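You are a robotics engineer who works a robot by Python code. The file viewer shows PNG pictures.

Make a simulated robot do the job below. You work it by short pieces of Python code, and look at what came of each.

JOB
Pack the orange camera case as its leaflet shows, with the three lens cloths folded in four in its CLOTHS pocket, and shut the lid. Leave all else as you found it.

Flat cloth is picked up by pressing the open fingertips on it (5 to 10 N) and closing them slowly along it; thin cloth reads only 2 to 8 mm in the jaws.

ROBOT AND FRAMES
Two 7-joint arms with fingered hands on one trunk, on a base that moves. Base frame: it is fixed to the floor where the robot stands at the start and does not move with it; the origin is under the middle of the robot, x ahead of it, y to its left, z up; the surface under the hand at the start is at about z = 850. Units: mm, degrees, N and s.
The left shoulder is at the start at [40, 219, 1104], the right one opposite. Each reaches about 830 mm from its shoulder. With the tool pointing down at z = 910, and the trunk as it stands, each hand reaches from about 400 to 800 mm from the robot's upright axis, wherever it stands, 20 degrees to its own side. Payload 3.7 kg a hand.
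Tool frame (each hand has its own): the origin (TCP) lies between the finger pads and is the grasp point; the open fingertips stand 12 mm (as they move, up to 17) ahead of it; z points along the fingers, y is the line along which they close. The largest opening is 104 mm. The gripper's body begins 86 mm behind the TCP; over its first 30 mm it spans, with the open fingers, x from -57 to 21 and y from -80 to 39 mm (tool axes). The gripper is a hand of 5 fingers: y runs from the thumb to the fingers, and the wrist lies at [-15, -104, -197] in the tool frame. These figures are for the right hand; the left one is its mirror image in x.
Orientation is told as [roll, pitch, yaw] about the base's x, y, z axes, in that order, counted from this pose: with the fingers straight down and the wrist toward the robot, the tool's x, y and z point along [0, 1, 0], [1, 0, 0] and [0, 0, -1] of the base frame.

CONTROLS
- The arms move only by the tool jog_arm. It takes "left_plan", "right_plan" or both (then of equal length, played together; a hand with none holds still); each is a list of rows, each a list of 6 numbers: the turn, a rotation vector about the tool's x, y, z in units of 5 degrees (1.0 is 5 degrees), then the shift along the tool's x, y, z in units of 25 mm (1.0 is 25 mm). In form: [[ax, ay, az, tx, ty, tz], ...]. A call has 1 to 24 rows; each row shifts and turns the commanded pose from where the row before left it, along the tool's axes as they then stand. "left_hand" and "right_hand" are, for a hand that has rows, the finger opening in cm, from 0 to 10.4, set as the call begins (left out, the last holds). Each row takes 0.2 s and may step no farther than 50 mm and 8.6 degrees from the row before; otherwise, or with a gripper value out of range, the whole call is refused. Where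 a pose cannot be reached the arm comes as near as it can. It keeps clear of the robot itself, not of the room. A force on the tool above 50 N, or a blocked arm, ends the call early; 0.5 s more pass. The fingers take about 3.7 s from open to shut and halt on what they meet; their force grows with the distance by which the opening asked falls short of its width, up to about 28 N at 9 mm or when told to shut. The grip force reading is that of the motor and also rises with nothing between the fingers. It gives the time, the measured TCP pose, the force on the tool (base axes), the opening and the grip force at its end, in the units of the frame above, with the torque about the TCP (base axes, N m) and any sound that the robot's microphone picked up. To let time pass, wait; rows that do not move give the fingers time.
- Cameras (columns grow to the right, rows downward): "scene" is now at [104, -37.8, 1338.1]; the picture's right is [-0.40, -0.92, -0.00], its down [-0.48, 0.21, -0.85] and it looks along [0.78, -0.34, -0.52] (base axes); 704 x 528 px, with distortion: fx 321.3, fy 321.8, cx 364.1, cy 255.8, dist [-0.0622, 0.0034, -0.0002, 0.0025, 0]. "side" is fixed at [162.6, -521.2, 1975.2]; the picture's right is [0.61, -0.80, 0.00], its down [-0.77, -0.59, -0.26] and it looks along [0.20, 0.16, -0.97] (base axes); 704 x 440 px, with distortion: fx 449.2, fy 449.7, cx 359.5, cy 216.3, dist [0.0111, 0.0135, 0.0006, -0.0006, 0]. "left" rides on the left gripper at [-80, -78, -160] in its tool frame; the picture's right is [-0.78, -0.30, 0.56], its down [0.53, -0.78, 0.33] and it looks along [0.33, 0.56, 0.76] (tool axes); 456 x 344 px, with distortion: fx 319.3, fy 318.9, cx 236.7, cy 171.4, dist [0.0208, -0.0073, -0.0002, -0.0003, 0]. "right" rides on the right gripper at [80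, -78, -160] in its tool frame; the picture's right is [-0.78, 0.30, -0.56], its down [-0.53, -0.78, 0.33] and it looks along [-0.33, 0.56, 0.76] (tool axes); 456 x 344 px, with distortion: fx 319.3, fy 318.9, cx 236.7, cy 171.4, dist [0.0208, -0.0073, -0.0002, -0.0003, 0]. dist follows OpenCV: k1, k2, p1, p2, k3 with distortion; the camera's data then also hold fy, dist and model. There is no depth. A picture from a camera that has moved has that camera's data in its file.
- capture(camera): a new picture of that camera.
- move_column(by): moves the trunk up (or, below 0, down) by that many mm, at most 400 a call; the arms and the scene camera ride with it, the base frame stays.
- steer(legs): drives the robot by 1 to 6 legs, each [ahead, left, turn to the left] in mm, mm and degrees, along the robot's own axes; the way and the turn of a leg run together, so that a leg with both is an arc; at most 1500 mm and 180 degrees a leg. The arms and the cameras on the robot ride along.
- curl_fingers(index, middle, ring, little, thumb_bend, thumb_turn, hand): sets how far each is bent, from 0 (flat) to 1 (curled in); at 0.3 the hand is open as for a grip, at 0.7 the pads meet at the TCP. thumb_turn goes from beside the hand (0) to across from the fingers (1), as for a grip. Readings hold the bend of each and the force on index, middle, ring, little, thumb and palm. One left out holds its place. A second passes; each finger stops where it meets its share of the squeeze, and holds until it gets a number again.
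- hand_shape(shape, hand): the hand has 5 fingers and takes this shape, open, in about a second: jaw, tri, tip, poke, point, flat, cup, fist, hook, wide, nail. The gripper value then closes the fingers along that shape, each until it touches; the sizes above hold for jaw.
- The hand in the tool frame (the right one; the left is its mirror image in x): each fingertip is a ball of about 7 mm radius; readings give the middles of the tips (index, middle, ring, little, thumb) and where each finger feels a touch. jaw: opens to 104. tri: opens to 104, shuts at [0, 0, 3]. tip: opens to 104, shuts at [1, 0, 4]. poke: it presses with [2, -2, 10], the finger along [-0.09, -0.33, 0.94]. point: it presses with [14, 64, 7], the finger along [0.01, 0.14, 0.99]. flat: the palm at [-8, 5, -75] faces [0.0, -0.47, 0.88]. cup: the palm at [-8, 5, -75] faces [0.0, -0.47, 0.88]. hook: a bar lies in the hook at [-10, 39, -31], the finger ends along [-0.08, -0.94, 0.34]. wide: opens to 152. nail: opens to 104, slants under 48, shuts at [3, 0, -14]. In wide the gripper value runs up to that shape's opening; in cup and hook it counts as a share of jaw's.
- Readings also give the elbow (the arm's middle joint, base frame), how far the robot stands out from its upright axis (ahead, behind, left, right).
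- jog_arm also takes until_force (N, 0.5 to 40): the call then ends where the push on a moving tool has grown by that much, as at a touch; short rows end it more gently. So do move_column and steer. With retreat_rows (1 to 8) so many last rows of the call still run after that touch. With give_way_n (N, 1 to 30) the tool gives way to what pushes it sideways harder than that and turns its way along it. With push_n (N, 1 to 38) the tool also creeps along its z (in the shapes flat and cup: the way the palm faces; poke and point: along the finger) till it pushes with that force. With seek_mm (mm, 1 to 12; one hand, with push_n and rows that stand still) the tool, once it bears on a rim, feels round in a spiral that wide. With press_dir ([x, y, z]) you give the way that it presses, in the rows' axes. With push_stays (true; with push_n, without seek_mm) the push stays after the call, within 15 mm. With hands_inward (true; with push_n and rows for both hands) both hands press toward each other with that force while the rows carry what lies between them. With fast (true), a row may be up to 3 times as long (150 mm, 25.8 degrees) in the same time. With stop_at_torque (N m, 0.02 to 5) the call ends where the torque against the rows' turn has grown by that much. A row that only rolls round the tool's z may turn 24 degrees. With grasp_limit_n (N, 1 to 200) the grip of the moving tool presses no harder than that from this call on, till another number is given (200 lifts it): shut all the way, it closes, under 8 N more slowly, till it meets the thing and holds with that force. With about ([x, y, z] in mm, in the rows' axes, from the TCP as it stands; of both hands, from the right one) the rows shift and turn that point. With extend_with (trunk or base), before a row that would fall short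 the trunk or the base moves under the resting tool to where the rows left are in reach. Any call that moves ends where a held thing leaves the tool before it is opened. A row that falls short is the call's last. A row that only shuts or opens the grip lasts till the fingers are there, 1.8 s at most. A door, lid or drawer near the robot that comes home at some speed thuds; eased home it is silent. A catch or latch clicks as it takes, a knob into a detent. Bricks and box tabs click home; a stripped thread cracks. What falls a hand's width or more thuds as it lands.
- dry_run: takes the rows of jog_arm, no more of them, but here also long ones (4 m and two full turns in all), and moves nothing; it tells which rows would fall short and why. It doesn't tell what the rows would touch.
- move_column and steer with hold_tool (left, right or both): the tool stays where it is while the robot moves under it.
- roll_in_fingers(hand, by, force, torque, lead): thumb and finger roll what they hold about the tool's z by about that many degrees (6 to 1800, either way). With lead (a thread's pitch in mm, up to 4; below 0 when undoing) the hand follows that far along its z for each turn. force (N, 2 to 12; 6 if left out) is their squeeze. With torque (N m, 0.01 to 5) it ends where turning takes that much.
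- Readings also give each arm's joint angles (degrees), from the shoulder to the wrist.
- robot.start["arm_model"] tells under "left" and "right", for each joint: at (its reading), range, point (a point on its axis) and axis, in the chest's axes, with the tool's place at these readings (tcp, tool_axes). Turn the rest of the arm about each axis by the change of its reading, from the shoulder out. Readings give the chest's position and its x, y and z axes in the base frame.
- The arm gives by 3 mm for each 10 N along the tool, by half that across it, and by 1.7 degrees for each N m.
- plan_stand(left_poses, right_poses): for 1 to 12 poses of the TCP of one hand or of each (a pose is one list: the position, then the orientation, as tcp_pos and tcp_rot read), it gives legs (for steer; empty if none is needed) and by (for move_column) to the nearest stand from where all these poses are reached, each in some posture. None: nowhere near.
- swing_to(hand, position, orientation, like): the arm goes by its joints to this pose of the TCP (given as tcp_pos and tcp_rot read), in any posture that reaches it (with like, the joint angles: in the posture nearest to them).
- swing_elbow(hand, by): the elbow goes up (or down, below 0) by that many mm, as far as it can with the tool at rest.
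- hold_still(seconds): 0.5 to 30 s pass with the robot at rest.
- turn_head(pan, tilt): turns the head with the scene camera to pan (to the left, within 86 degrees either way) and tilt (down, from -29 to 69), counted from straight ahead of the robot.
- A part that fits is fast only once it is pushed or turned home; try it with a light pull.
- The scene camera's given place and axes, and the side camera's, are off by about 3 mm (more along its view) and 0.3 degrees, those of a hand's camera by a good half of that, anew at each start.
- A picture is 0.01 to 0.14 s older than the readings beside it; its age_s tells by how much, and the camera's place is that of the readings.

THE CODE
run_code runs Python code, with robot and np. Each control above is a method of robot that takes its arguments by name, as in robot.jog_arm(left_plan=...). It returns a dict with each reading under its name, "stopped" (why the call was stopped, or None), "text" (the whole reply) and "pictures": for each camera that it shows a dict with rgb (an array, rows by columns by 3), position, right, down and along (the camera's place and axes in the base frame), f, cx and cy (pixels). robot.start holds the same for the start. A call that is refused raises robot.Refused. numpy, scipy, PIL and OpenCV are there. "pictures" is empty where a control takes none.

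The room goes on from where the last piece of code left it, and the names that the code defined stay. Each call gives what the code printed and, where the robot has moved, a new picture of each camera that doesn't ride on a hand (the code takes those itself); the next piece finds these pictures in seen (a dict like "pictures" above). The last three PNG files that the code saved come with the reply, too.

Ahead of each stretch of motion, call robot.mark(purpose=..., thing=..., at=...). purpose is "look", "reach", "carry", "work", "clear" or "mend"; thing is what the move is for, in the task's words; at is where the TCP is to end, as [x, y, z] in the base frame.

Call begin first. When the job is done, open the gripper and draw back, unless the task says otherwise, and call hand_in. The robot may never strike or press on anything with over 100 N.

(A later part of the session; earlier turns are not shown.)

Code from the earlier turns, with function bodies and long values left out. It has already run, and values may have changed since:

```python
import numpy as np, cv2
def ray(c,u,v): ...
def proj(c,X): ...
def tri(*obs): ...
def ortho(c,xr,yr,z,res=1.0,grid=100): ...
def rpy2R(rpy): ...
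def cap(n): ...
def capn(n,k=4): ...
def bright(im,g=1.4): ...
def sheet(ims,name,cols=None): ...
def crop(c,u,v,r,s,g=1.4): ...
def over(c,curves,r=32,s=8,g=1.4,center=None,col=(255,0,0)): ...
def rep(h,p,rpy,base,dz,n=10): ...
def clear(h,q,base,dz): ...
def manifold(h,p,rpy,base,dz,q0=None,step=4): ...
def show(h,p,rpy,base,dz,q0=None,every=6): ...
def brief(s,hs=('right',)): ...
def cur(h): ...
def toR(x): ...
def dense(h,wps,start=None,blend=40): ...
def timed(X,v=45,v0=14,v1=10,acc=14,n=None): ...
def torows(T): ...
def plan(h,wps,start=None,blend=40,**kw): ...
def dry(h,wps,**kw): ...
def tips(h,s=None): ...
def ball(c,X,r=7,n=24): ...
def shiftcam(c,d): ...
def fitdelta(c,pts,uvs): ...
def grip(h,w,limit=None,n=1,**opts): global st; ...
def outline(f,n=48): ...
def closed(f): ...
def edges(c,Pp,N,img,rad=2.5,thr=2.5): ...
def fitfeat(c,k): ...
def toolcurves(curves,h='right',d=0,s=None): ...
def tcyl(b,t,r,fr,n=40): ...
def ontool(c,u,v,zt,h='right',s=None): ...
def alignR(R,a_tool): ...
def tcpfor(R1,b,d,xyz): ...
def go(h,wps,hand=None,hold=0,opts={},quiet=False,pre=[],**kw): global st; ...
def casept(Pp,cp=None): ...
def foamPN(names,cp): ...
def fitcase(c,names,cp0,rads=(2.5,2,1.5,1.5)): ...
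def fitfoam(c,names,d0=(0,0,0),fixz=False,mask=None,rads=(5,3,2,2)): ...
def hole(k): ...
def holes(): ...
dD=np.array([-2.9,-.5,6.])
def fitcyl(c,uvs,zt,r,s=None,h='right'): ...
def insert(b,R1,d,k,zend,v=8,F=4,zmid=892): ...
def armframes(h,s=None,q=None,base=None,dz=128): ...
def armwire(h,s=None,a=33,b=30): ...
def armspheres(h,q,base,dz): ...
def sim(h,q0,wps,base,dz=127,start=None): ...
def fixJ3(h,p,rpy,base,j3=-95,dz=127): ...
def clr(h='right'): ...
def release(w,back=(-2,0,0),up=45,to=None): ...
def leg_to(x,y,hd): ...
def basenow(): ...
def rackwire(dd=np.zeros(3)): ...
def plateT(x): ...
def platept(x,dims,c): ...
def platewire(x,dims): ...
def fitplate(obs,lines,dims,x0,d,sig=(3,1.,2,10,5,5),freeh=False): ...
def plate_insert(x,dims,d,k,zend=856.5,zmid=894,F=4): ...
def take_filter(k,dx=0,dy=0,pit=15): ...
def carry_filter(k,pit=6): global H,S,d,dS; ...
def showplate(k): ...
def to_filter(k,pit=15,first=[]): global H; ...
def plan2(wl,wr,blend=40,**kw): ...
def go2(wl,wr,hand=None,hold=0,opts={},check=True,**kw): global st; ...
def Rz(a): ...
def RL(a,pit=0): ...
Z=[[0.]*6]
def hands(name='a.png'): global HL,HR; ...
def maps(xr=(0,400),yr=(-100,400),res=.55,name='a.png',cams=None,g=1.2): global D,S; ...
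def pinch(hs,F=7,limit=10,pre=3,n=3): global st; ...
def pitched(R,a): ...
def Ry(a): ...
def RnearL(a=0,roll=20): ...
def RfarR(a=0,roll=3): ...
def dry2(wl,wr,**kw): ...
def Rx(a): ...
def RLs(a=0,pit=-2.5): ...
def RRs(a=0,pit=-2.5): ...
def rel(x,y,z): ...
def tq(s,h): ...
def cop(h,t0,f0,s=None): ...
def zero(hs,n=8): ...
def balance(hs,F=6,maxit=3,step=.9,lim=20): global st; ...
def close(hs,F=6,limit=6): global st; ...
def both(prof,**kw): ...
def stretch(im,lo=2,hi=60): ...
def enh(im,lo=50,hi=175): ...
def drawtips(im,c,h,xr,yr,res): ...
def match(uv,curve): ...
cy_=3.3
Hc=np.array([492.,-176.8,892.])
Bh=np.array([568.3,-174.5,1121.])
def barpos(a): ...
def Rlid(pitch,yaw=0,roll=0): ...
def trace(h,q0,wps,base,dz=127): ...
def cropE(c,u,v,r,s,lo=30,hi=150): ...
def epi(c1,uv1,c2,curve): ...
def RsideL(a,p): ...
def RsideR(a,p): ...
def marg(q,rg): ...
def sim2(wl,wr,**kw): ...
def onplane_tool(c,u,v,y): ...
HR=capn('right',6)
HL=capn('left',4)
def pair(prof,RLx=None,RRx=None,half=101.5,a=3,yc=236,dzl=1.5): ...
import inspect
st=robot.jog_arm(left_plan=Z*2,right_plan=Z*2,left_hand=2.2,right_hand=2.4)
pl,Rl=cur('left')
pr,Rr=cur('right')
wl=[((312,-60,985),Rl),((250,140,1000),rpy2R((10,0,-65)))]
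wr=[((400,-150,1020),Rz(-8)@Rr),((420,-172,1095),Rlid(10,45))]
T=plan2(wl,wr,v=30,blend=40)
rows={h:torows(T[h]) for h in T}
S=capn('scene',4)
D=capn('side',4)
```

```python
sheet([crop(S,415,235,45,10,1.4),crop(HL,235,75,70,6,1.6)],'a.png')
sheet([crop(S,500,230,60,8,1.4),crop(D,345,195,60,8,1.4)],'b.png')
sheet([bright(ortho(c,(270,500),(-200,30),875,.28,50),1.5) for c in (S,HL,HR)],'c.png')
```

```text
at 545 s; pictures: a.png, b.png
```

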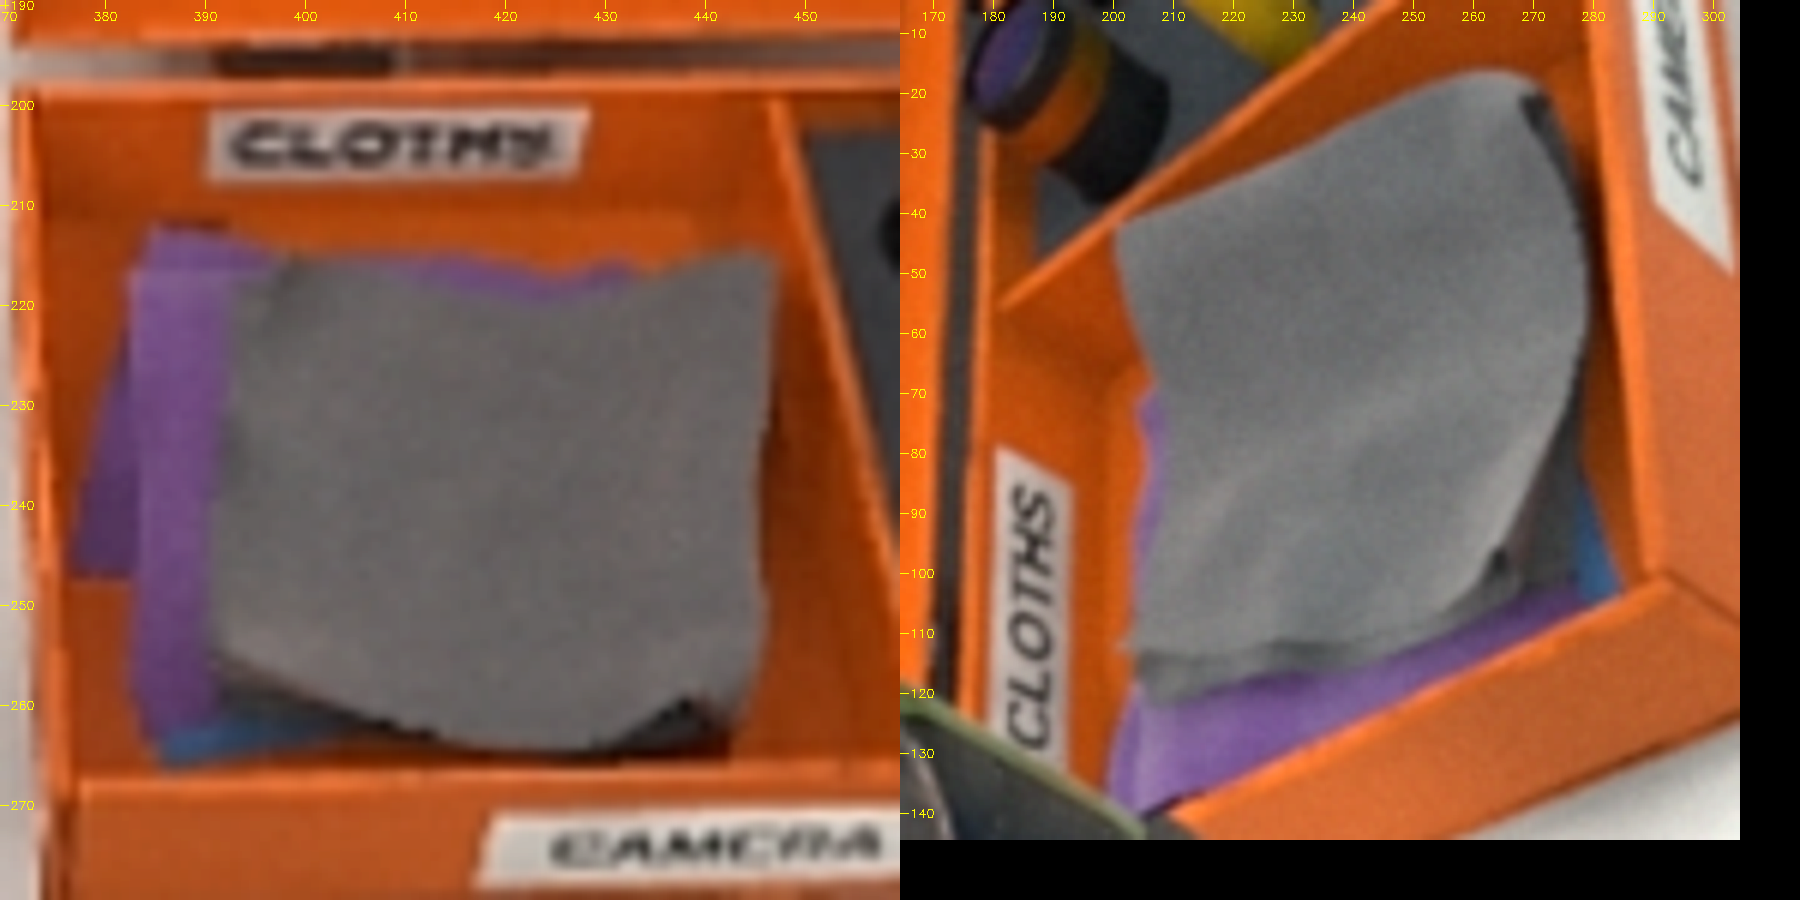

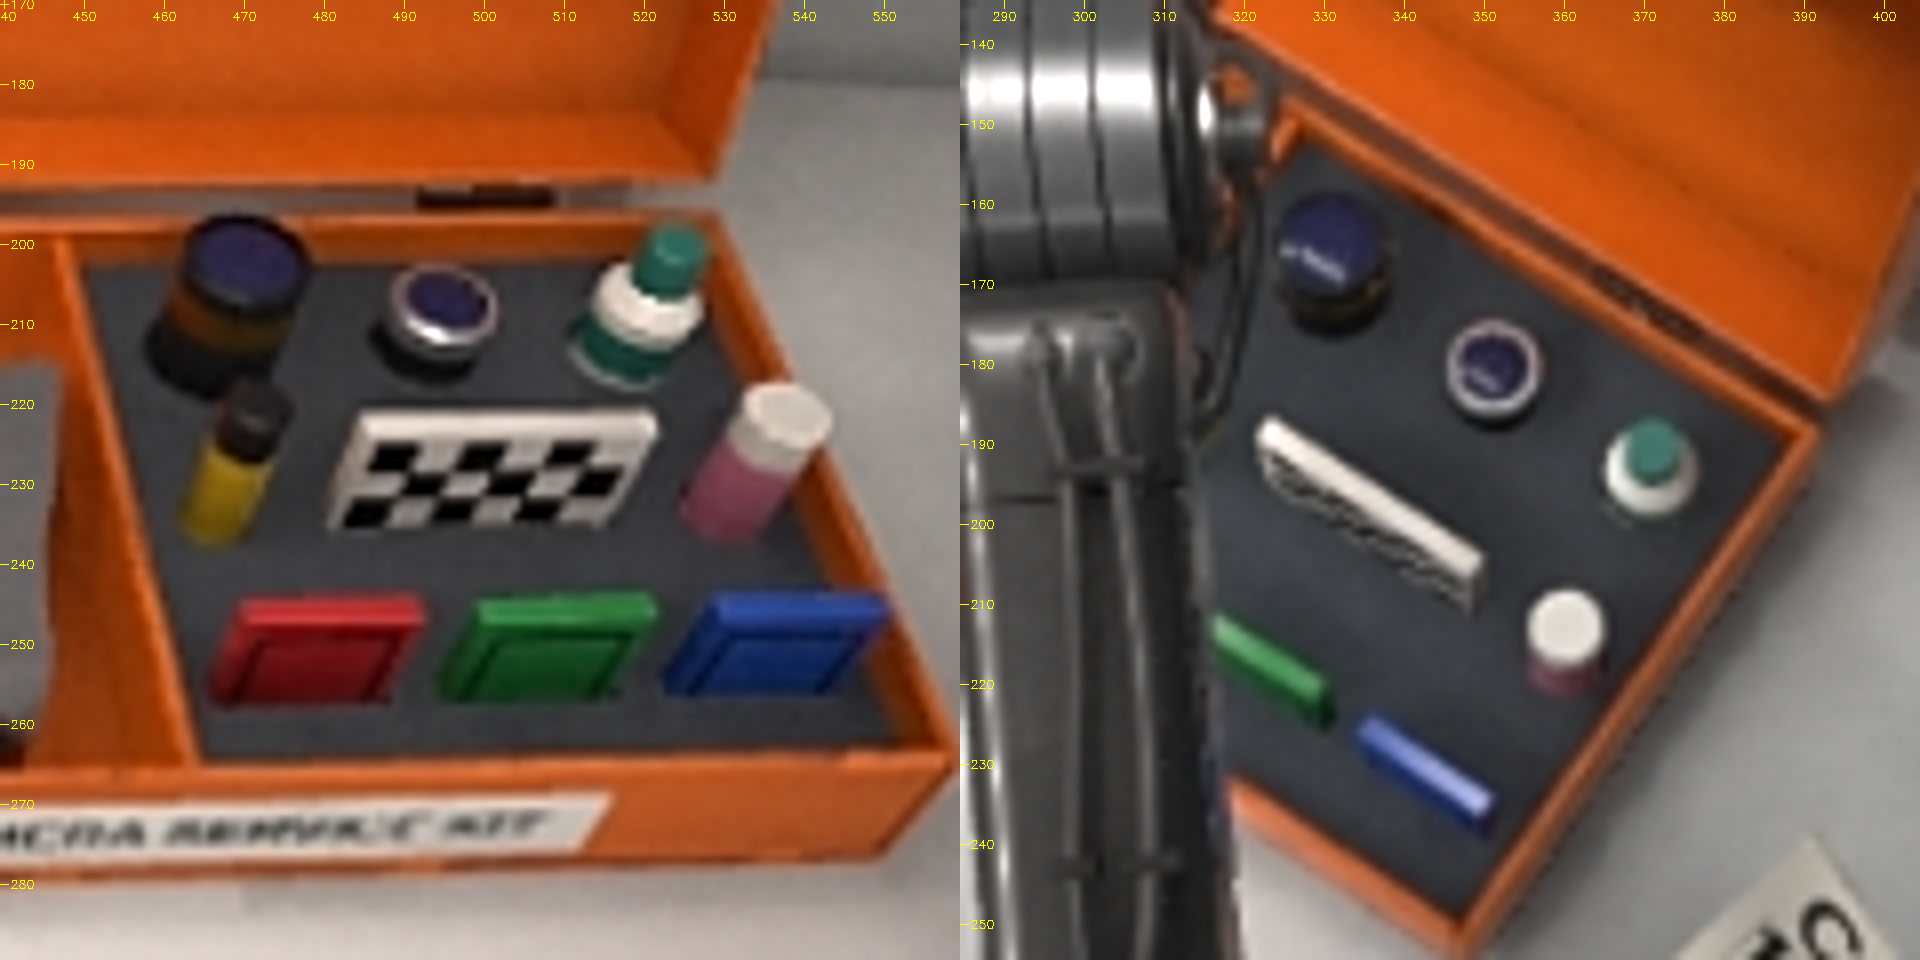

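View /workdir/runs/start0/c.png

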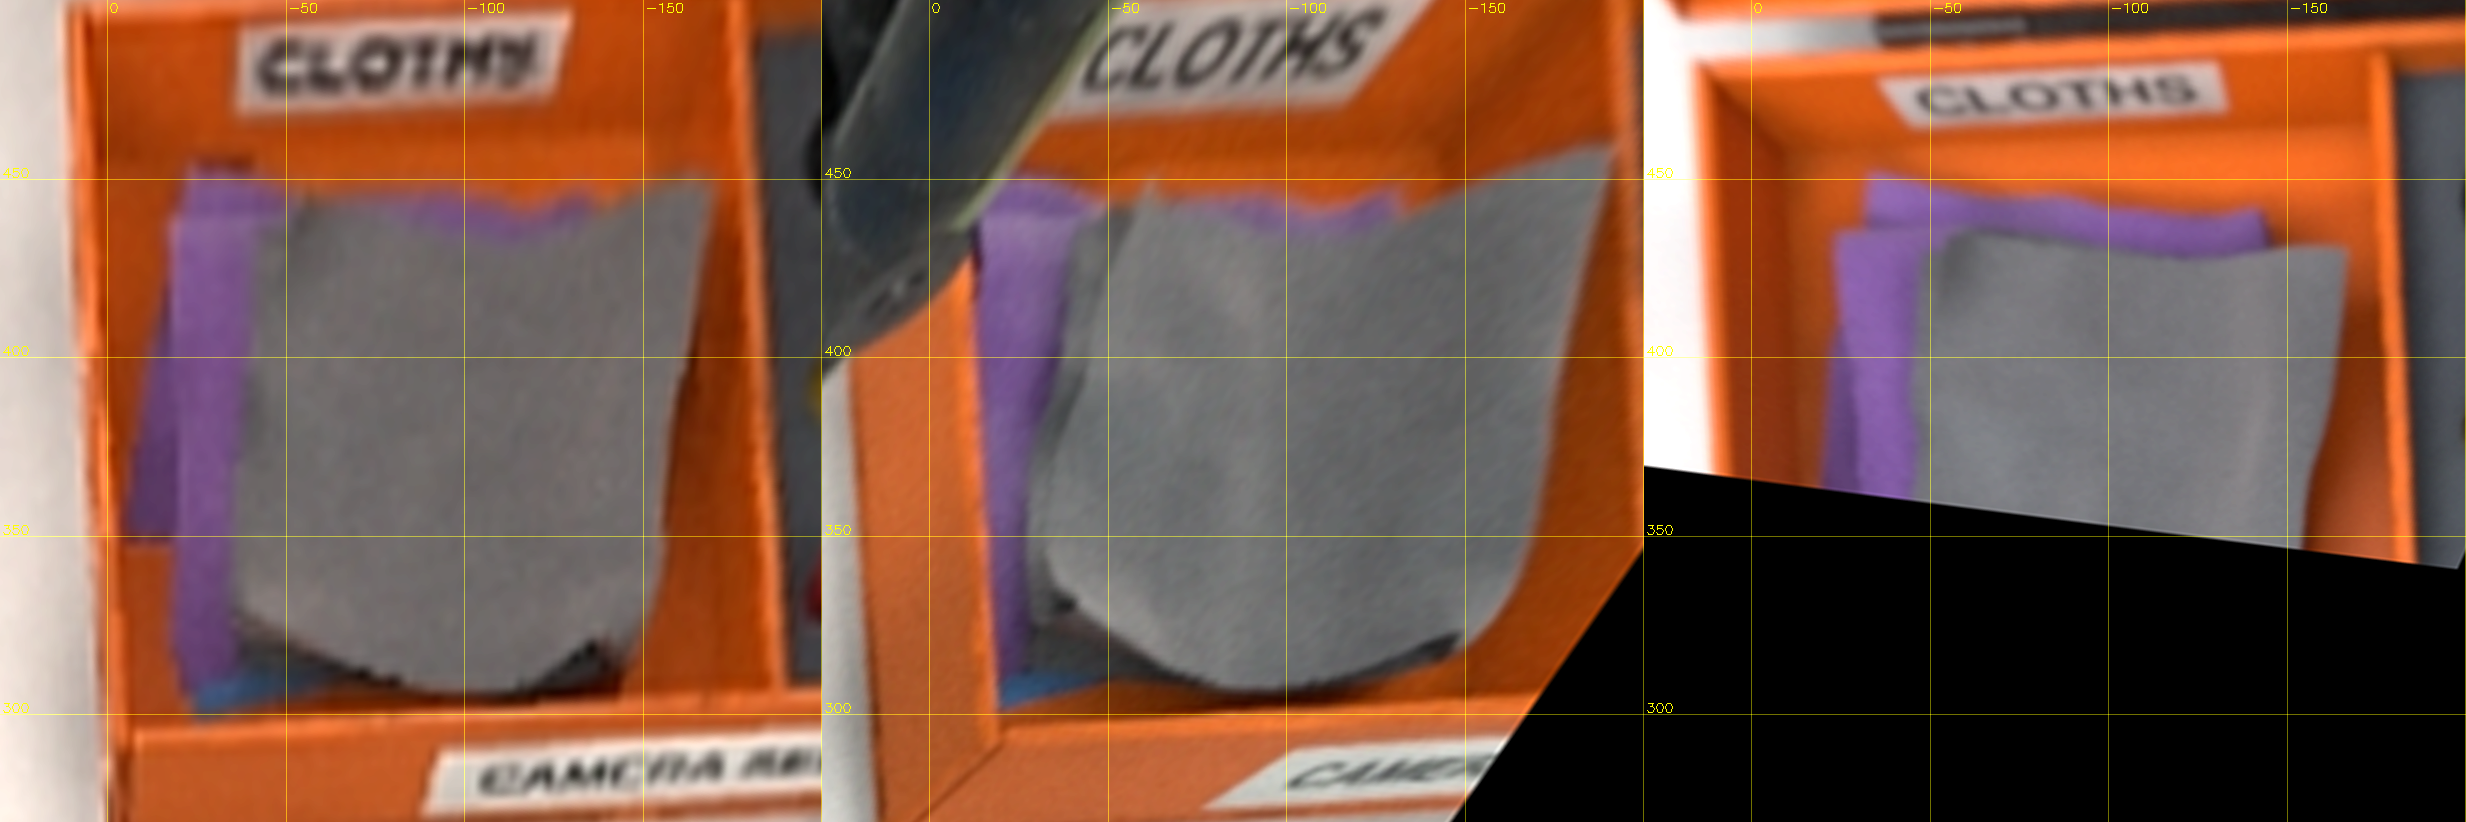

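```python
print('far crease corner',tri((S,447,215.5),(HL,200.5,43),(HR,99.5,274.5)))
print('far hem corner top',tri((HL,201,112),(HR,74,171)))
print('near loop',tri((S,438,259.5),(HL,268,20.5)))
print(cy_,Hc,Bh)
Ds=shiftcam(D,dD)
ex=Rz(cy_)@np.array([0,1.,0])
for c in (S,Ds): print(proj(c,[Bh+50*ex,Bh,Bh-50*ex]))
sheet([crop(D,345,80,35,12,1.6),crop(S,460,95,35,12,1.6)],'a.png')
```

```text
far crease corner (array([ 428.4, -164.4,  894.7]), [1.4, 4.7, 6.0])
far hem corner top (array([426.3, -50.5, 889.1]), [4.1, 4.1])
near loop (array([ 311.2, -132.1,  888.8]), [0.8, 0.8])
3.3 [ 492.  -176.8  892. ] [ 568.3 -174.5 1121. ]
[[442.2  86.4]
 [467.1  86.5]
 [491.8  86.7]]
[[327.   66.9]
 [346.   78.4]
 [365.3  90. ]]
at 545 s; pictures: a.png
```

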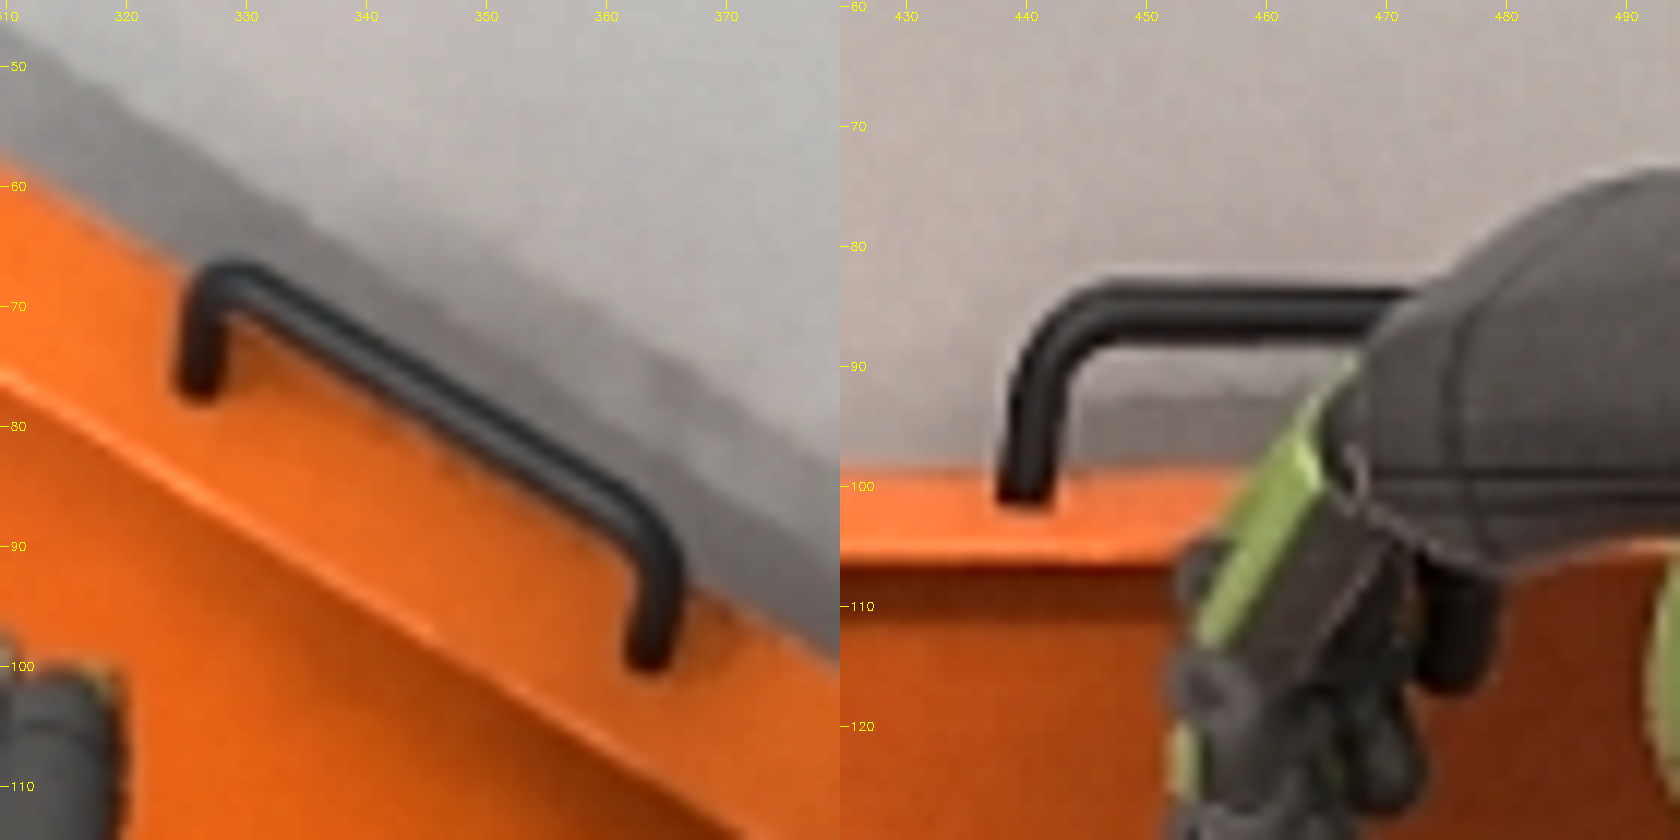

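```python
S0=robot.start['pictures']['scene'];
o,d=ray(Ds,395,37)
P=np.array([o+d*t for t in range(300,950,100)]);print(P.round())
im=bright(S0['rgb'],1.3).copy()
for p,(u,v) in zip(P,proj(S0,P)):
    if abs(u)<3000 and abs(v)<3000: cv2.circle(im,(int(u),int(v)),3,(255,0,0),-1)
sheet([cv2.resize(im,None,fx=1.6,fy=1.6),crop(D,385,50,60,7,1.3)],'a.png')
print(proj(S0,P).round())
```

```text
[[ 315. -431. 1741.]
 [ 367. -401. 1661.]
 [ 418. -371. 1581.]
 [ 470. -341. 1501.]
 [ 522. -311. 1420.]
 [ 574. -281. 1340.]
 [ 625. -250. 1260.]]
[[ 5384. -9295.]
 [  705.  -444.]
 [  568.  -224.]
 [  490.  -105.]
 [  432.   -11.]
 [  388.    61.]
 [  356.   117.]]
at 545 s; pictures: none, as the robot has not moved
```

View /workdir/runs/start0/a.png

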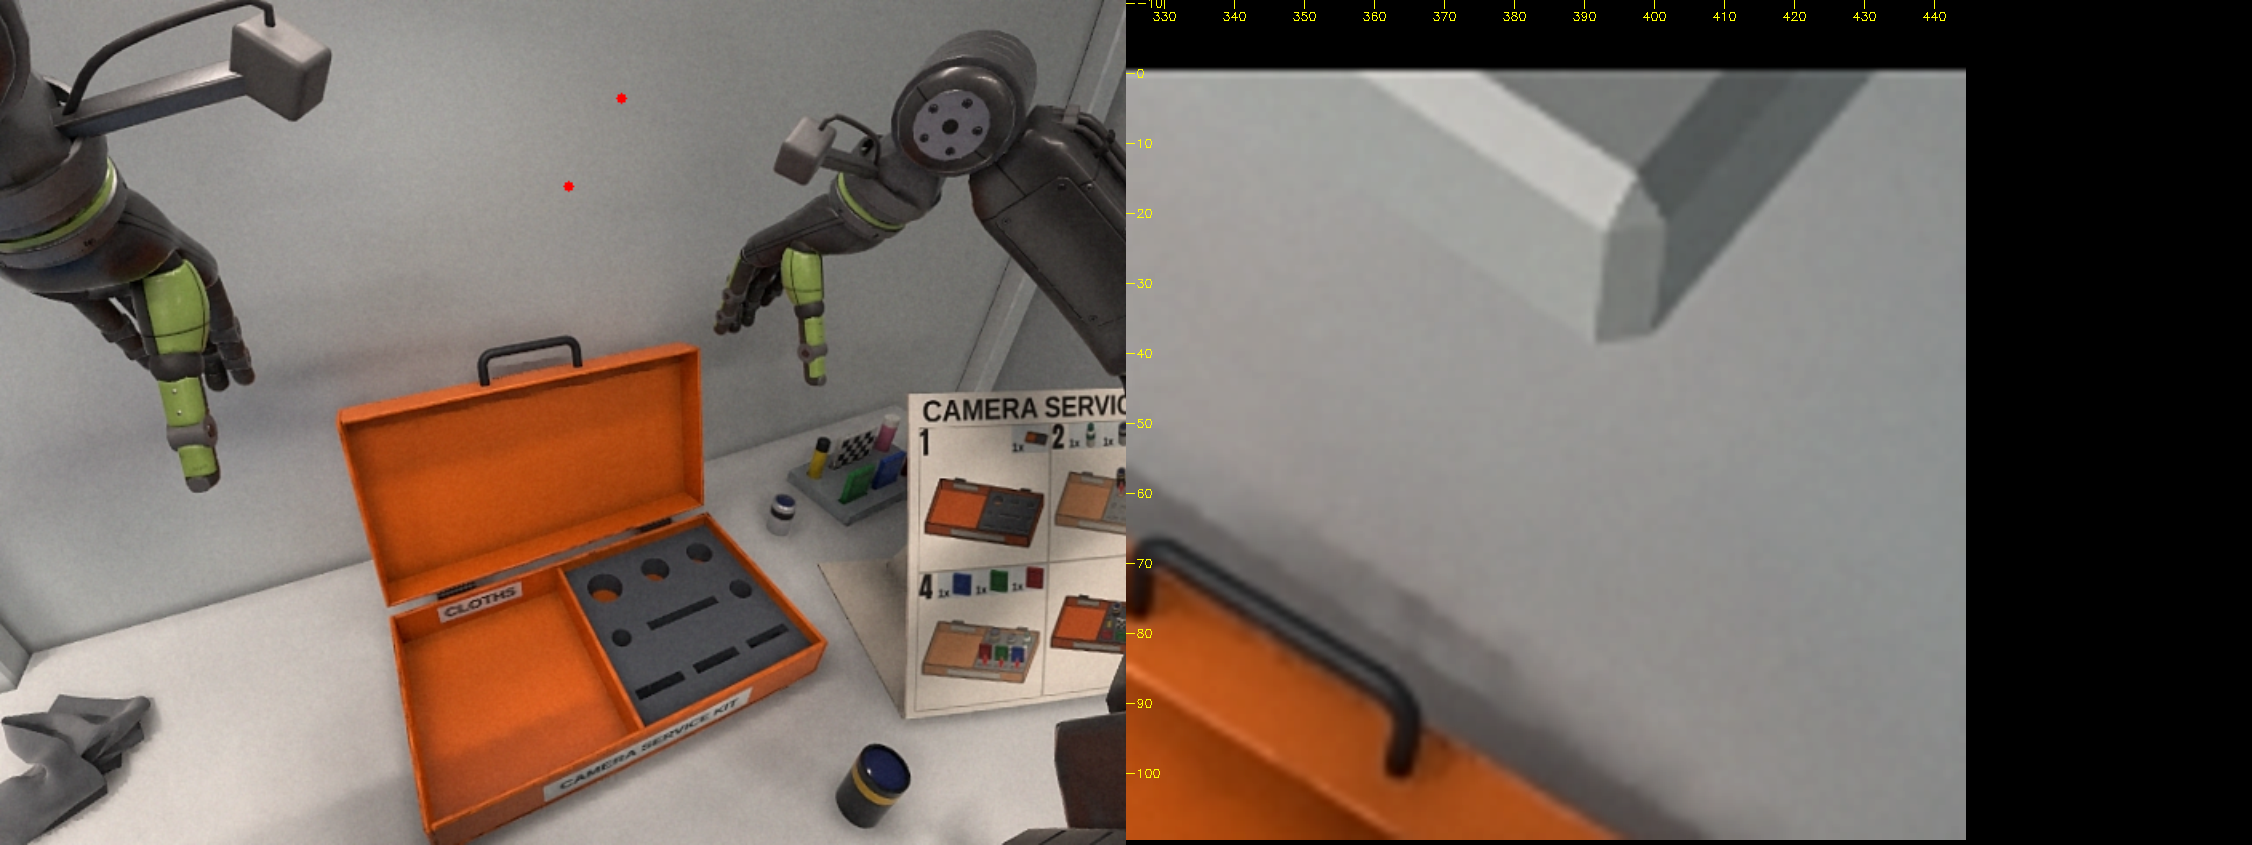

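```python
Rg=Rlid(20);zg=Rg[:,2]
Pg=Bh+10*ex+np.array([-2,-4,0])+4*zg
Ppre=Pg-45*zg
wps=[((485,-171,1160),Rlid(16,20)),(Ppre,Rg)]
b0,dz0=basenow()
for o in trace('right',st['right_joint angles'],wps+[(Pg,Rg)]+[(barpos(a)+10*ex,Rlid(20+.35*a)) for a in range(15,104,11)],b0,dz0): print(o)
print(Pg,Ppre)
print(dry('right',wps))
```

```text
(array([ 88.,  43., -70.,  85.,  64., -61.,  20.]), array([170.,  80.]), np.float64(0.2), array([ 129., -405., 1230.]), array([ 344., -229., 1324.]))
(array([ 88.,  33., -71.,  72.,  48., -60.,  41.]), array([176.,  56.]), np.float64(0.2), array([ 158., -359., 1229.]), array([ 387., -194., 1309.]))
(array([ 84.,  31., -73.,  68.,  45., -55.,  42.]), array([165.,  13.]), np.float64(0.2), array([ 162., -351., 1210.]), array([ 403., -193., 1267.]))
(array([ 82.,  42., -72.,  92.,  37., -61.,  55.]), array([163.,  13.]), np.float64(0.3), array([ 131., -401., 1203.]), array([ 328., -193., 1267.]))
(array([ 79.,  49., -71., 106.,  30., -64.,  63.]), array([168.,  56.]), np.float64(0.3), array([ 106., -430., 1194.]), array([ 274., -197., 1253.]))
(array([ 74.,  55., -71., 119.,  21., -67.,  70.]), array([179.,  97.]), np.float64(0.0), array([  80., -452., 1183.]), array([ 221., -200., 1230.]))
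(array([ 68.,  59., -72., 129.,  10., -69.,  77.]), array([192., 129.]), np.float64(0.0), array([  54., -470., 1171.]), array([ 172., -202., 1197.]))
(array([ 60.,  63., -75., 137.,  -4., -71.,  84.]), array([204., 163.]), np.float64(0.0), array([  29., -481., 1156.]), array([ 128., -205., 1157.]))
(array([ 51.,  65., -80., 140., -22., -73.,  91.]), array([214., 196.]), np.float64(0.0), array([   8., -487., 1139.]), array([  91., -207., 1110.]))
(array([ 42.,  65., -85., 138., -40., -75.,  99.]), array([217., 223.]), np.float64(0.0), array([  -9., -487., 1118.]), array([  62., -209., 1056.]))
(array([ 35.,  62., -89., 132., -56., -77., 106.]), array([207., 242.]), np.float64(0.0), array([ -19., -480., 1096.]), array([  42., -210.,  999.]))
(array([ 30.,  58., -92., 122., -68., -79., 114.]), array([194., 253.]), np.float64(0.0), array([ -23., -467., 1070.]), array([  31., -210.,  938.]))
[ 567.1 -168.4 1117.2] [ 551.7 -169.3 1159.5]
8 rows: every row is in reach
right fingertips at the last pose, as now bent (base frame): [[576.0, -162.0, 1165.0], [577.0, -179.0, 1165.0], [576.0, -195.0, 1169.0], [576.0, -211.0, 1181.0], [528.0, -171.0, 1148.0]]
None
at 545 s; pictures: scene, side
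```

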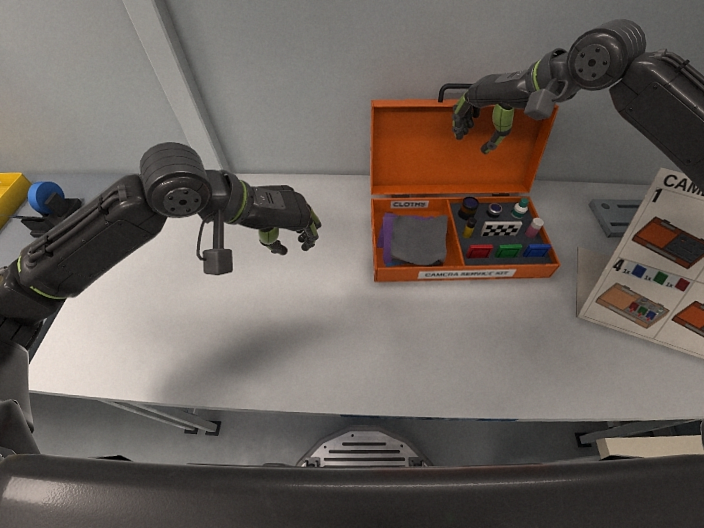

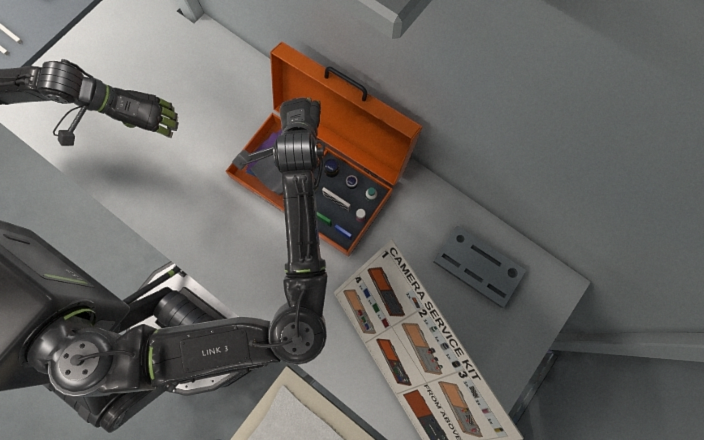

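```python
robot.mark(purpose='reach',thing="handle of the case's lid",at=[float(x) for x in Pg])
go('right',wps,v=35,blend=30)
HR=capn('right',3);S=capn('scene',3);D=capn('side',3);Ds=shiftcam(D,dD)
im=bright(HR['rgb'],1.3).copy();im=cv2.resize(im,None,fx=3,fy=3,interpolation=cv2.INTER_CUBIC)
for u,v in proj(HR,[Bh+s*ex for s in range(-40,41,10)]): cv2.circle(im,(int(3*u+1),int(3*v+1)),3,(255,0,0),-1)
sheet([im,crop(S,470,70,50,8,1.3)],'a.png')
print(tips('right'))
```

```text
t 548.2 stopped: None base [-173.8, 5.2, 1.9] chest [-169.6, 4.2, 1230.9]
  right [551.6, -169.7, 1159.6] [-0.3, -20.1, 3.5] F [-0.6, 0.0, 0.3] open 35.2 grip 0.1 
    q [88.3, 33.3, -71.1, 72.8, 47.4, -60.9, 41.2] el [156.0, -361.0, 1230.1] ff [0.1, 0.0, 0.1, 0.0, 0.0, 0.0]
   ["right joints allow a turn about the tool's z of: [80.0, -70.0]"]
   err [-0.1 -0.4  0.1] 9 rows
[[ 575.6 -162.3 1164.4]
 [ 576.6 -179.2 1163.7]
 [ 576.8 -195.4 1168.1]
 [ 576.6 -211.5 1180.3]
 [ 528.1 -170.5 1147.9]]
at 548 s; pictures: scene, side
```

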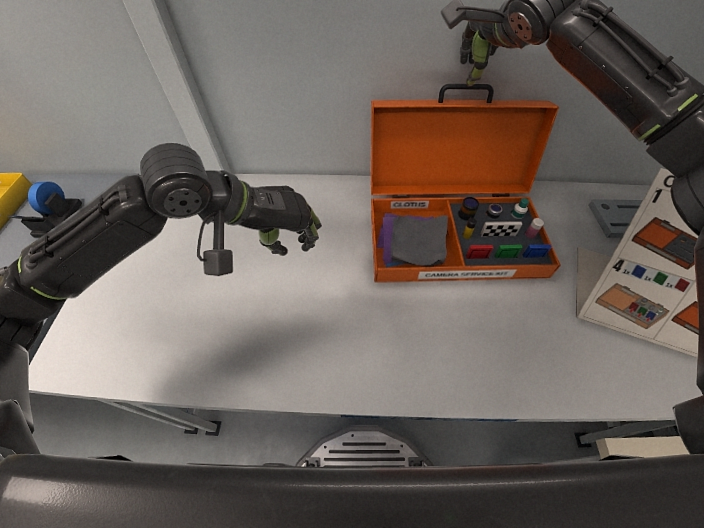

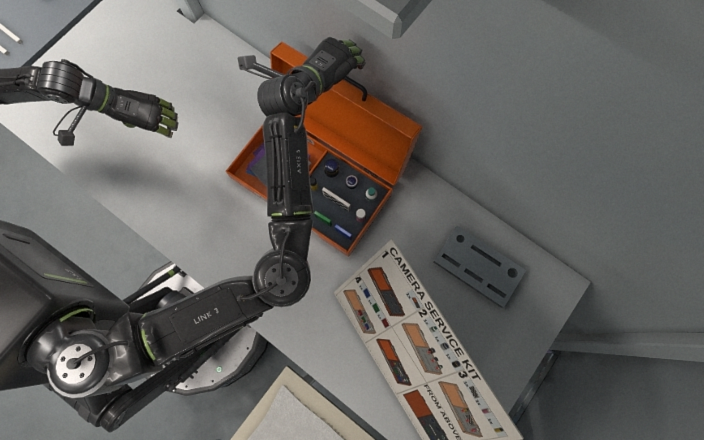

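View /workdir/runs/start0/a.png

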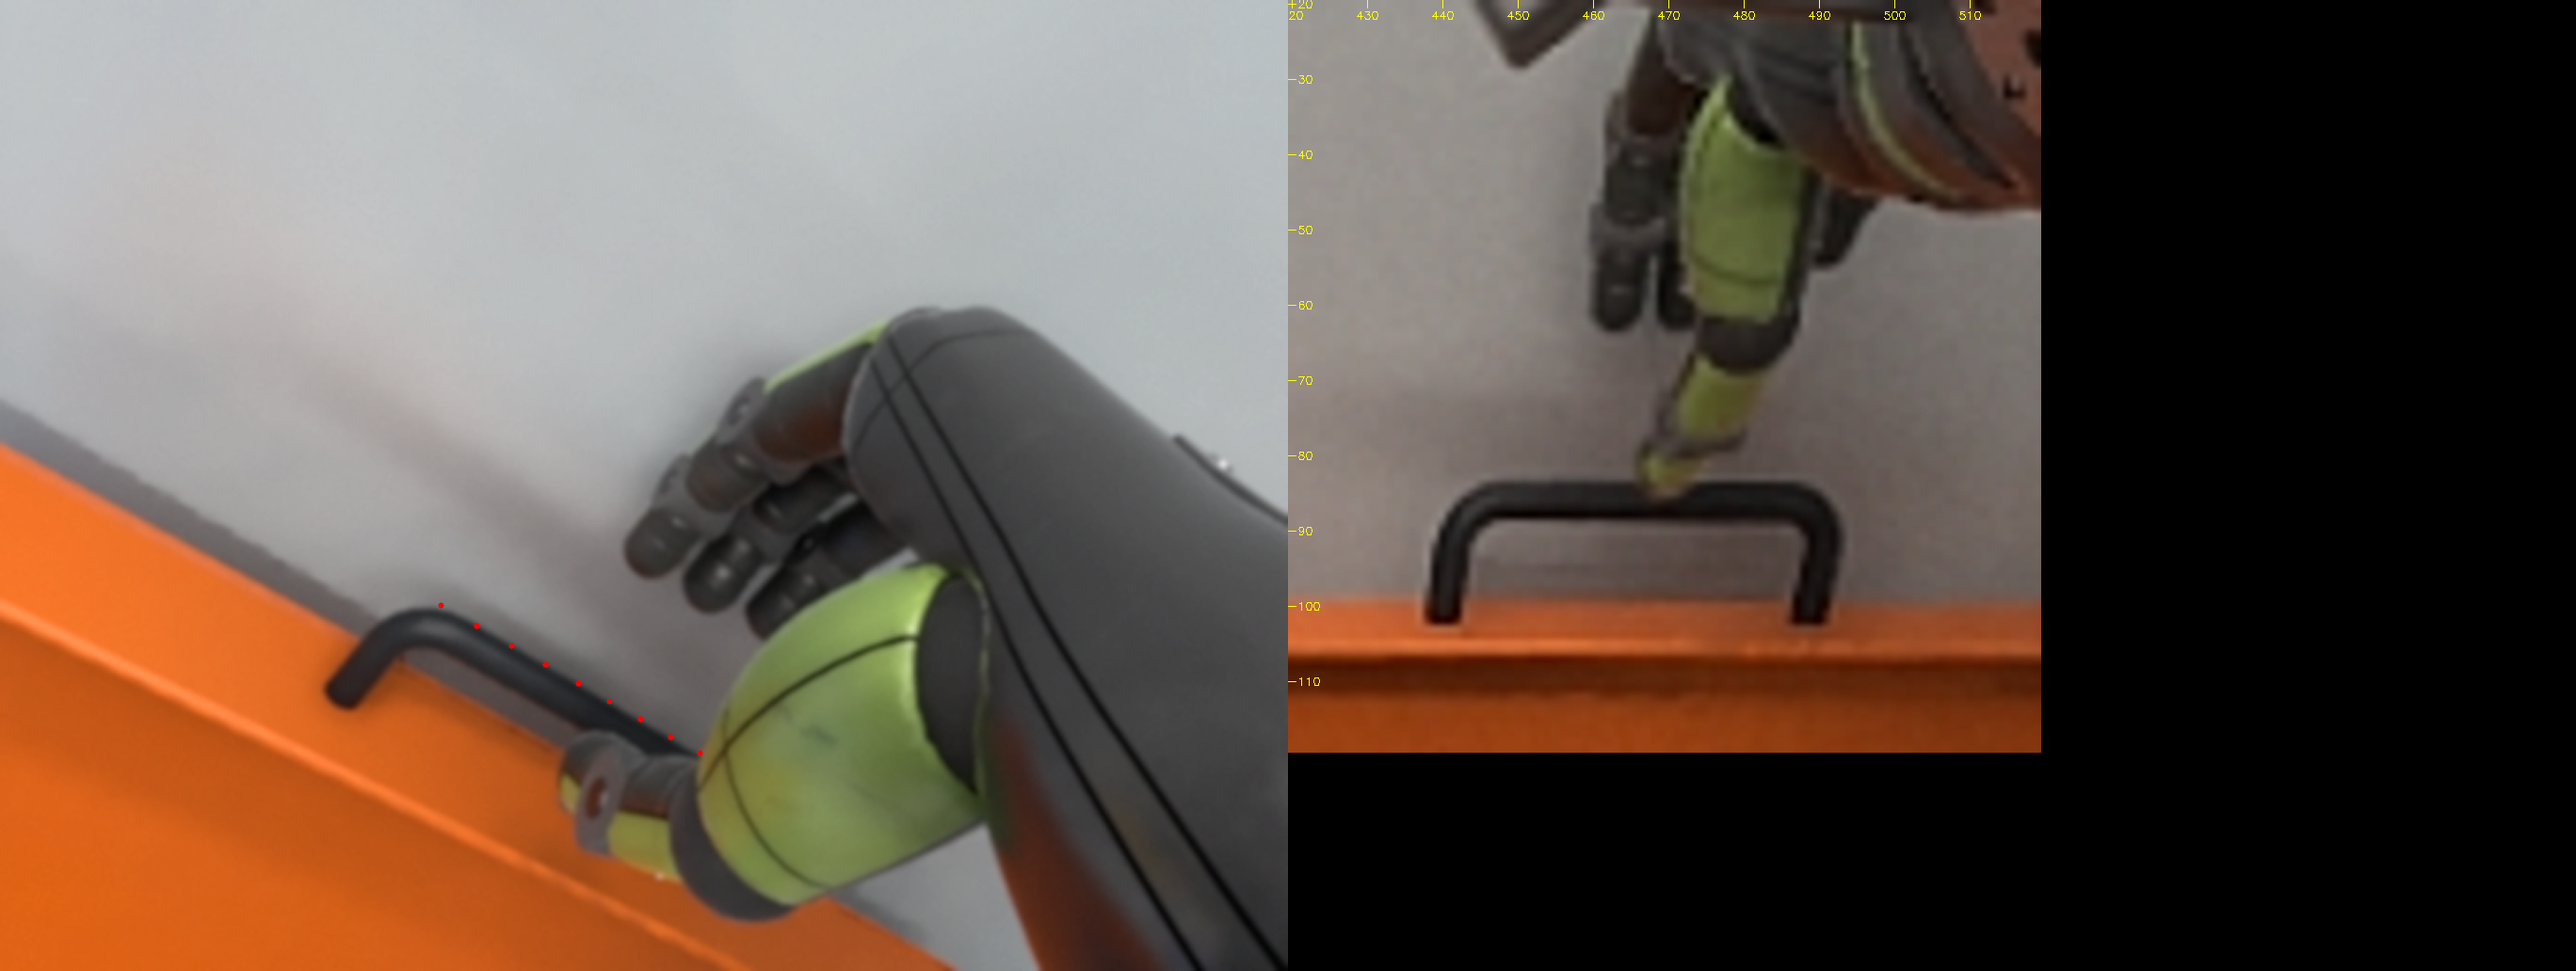

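```python
T_=tips('right')
print(proj(S,T_),proj(HR,T_))
sheet([crop(HR,185,235,75,6,1.5),crop(S,470,72,25,18,1.5)],'a.png')
```

```text
[[465.8  62.6]
 [474.5  63.1]
 [483.6  61. ]
 [493.9  54.7]
 [472.3  83.2]] [[230.5 192.7]
 [249.7 206.3]
 [272.1 215.7]
 [302.4 219.7]
 [210.9 270.5]]
at 548 s; pictures: a.png
```

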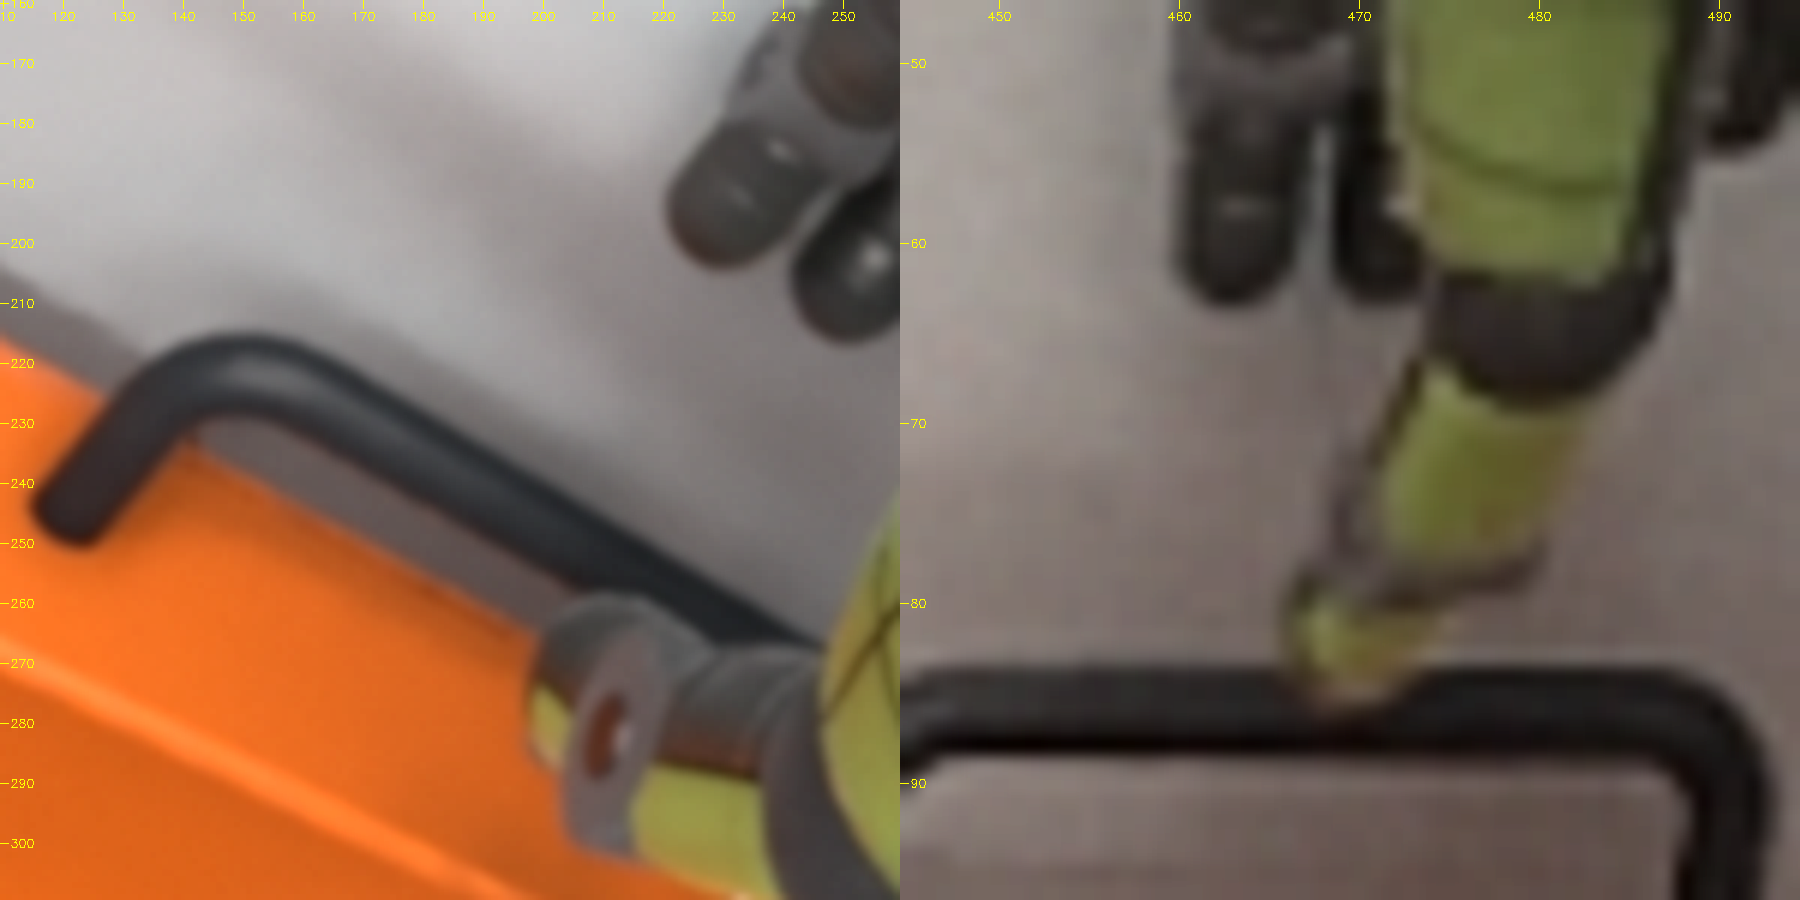

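```python
from scipy.optimize import least_squares
def res_(p):
    B=Bh+np.array([p[0],0,p[1]]);r=[]
    for c,pts in ((S,[(455+2.7,86+1.9),(480+2.7,86.1+1.9)]),(HR,[(170,232.5-1.2),(200,248-1.2),(220,258.3-1.2)])):
        for u,v in pts:
            o,d=ray(c,u,v);n=np.cross(d,ex);n/=np.linalg.norm(n);r.append(n@(B-o))
    return r
so=least_squares(res_,[0,0]);print(so.x,np.round(so.fun,1))
# lid corner & hinge check in scene
print(proj(S,[Hc+140*ex,Hc-140*ex]))
```

```text
[-7.6  1.9] [ 0.1 -0.1  0.7 -0.1 -0.7]
[[391.1 198.2]
 [506.5 197. ]]
at 548 s; pictures: none, as the robot has not moved
```

```python
sheet([crop(S,515,197,25,16,1.8),crop(D,380,178,22,18,1.8)],'a.png')
sheet([crop(S,545,262,20,14,1.6),crop(D,347,245,20,14,1.6),crop(S,548,105,20,14,1.6),crop(D,412,130,20,14,1.6)],'b.png')
```

```text
at 548 s; pictures: a.png
```

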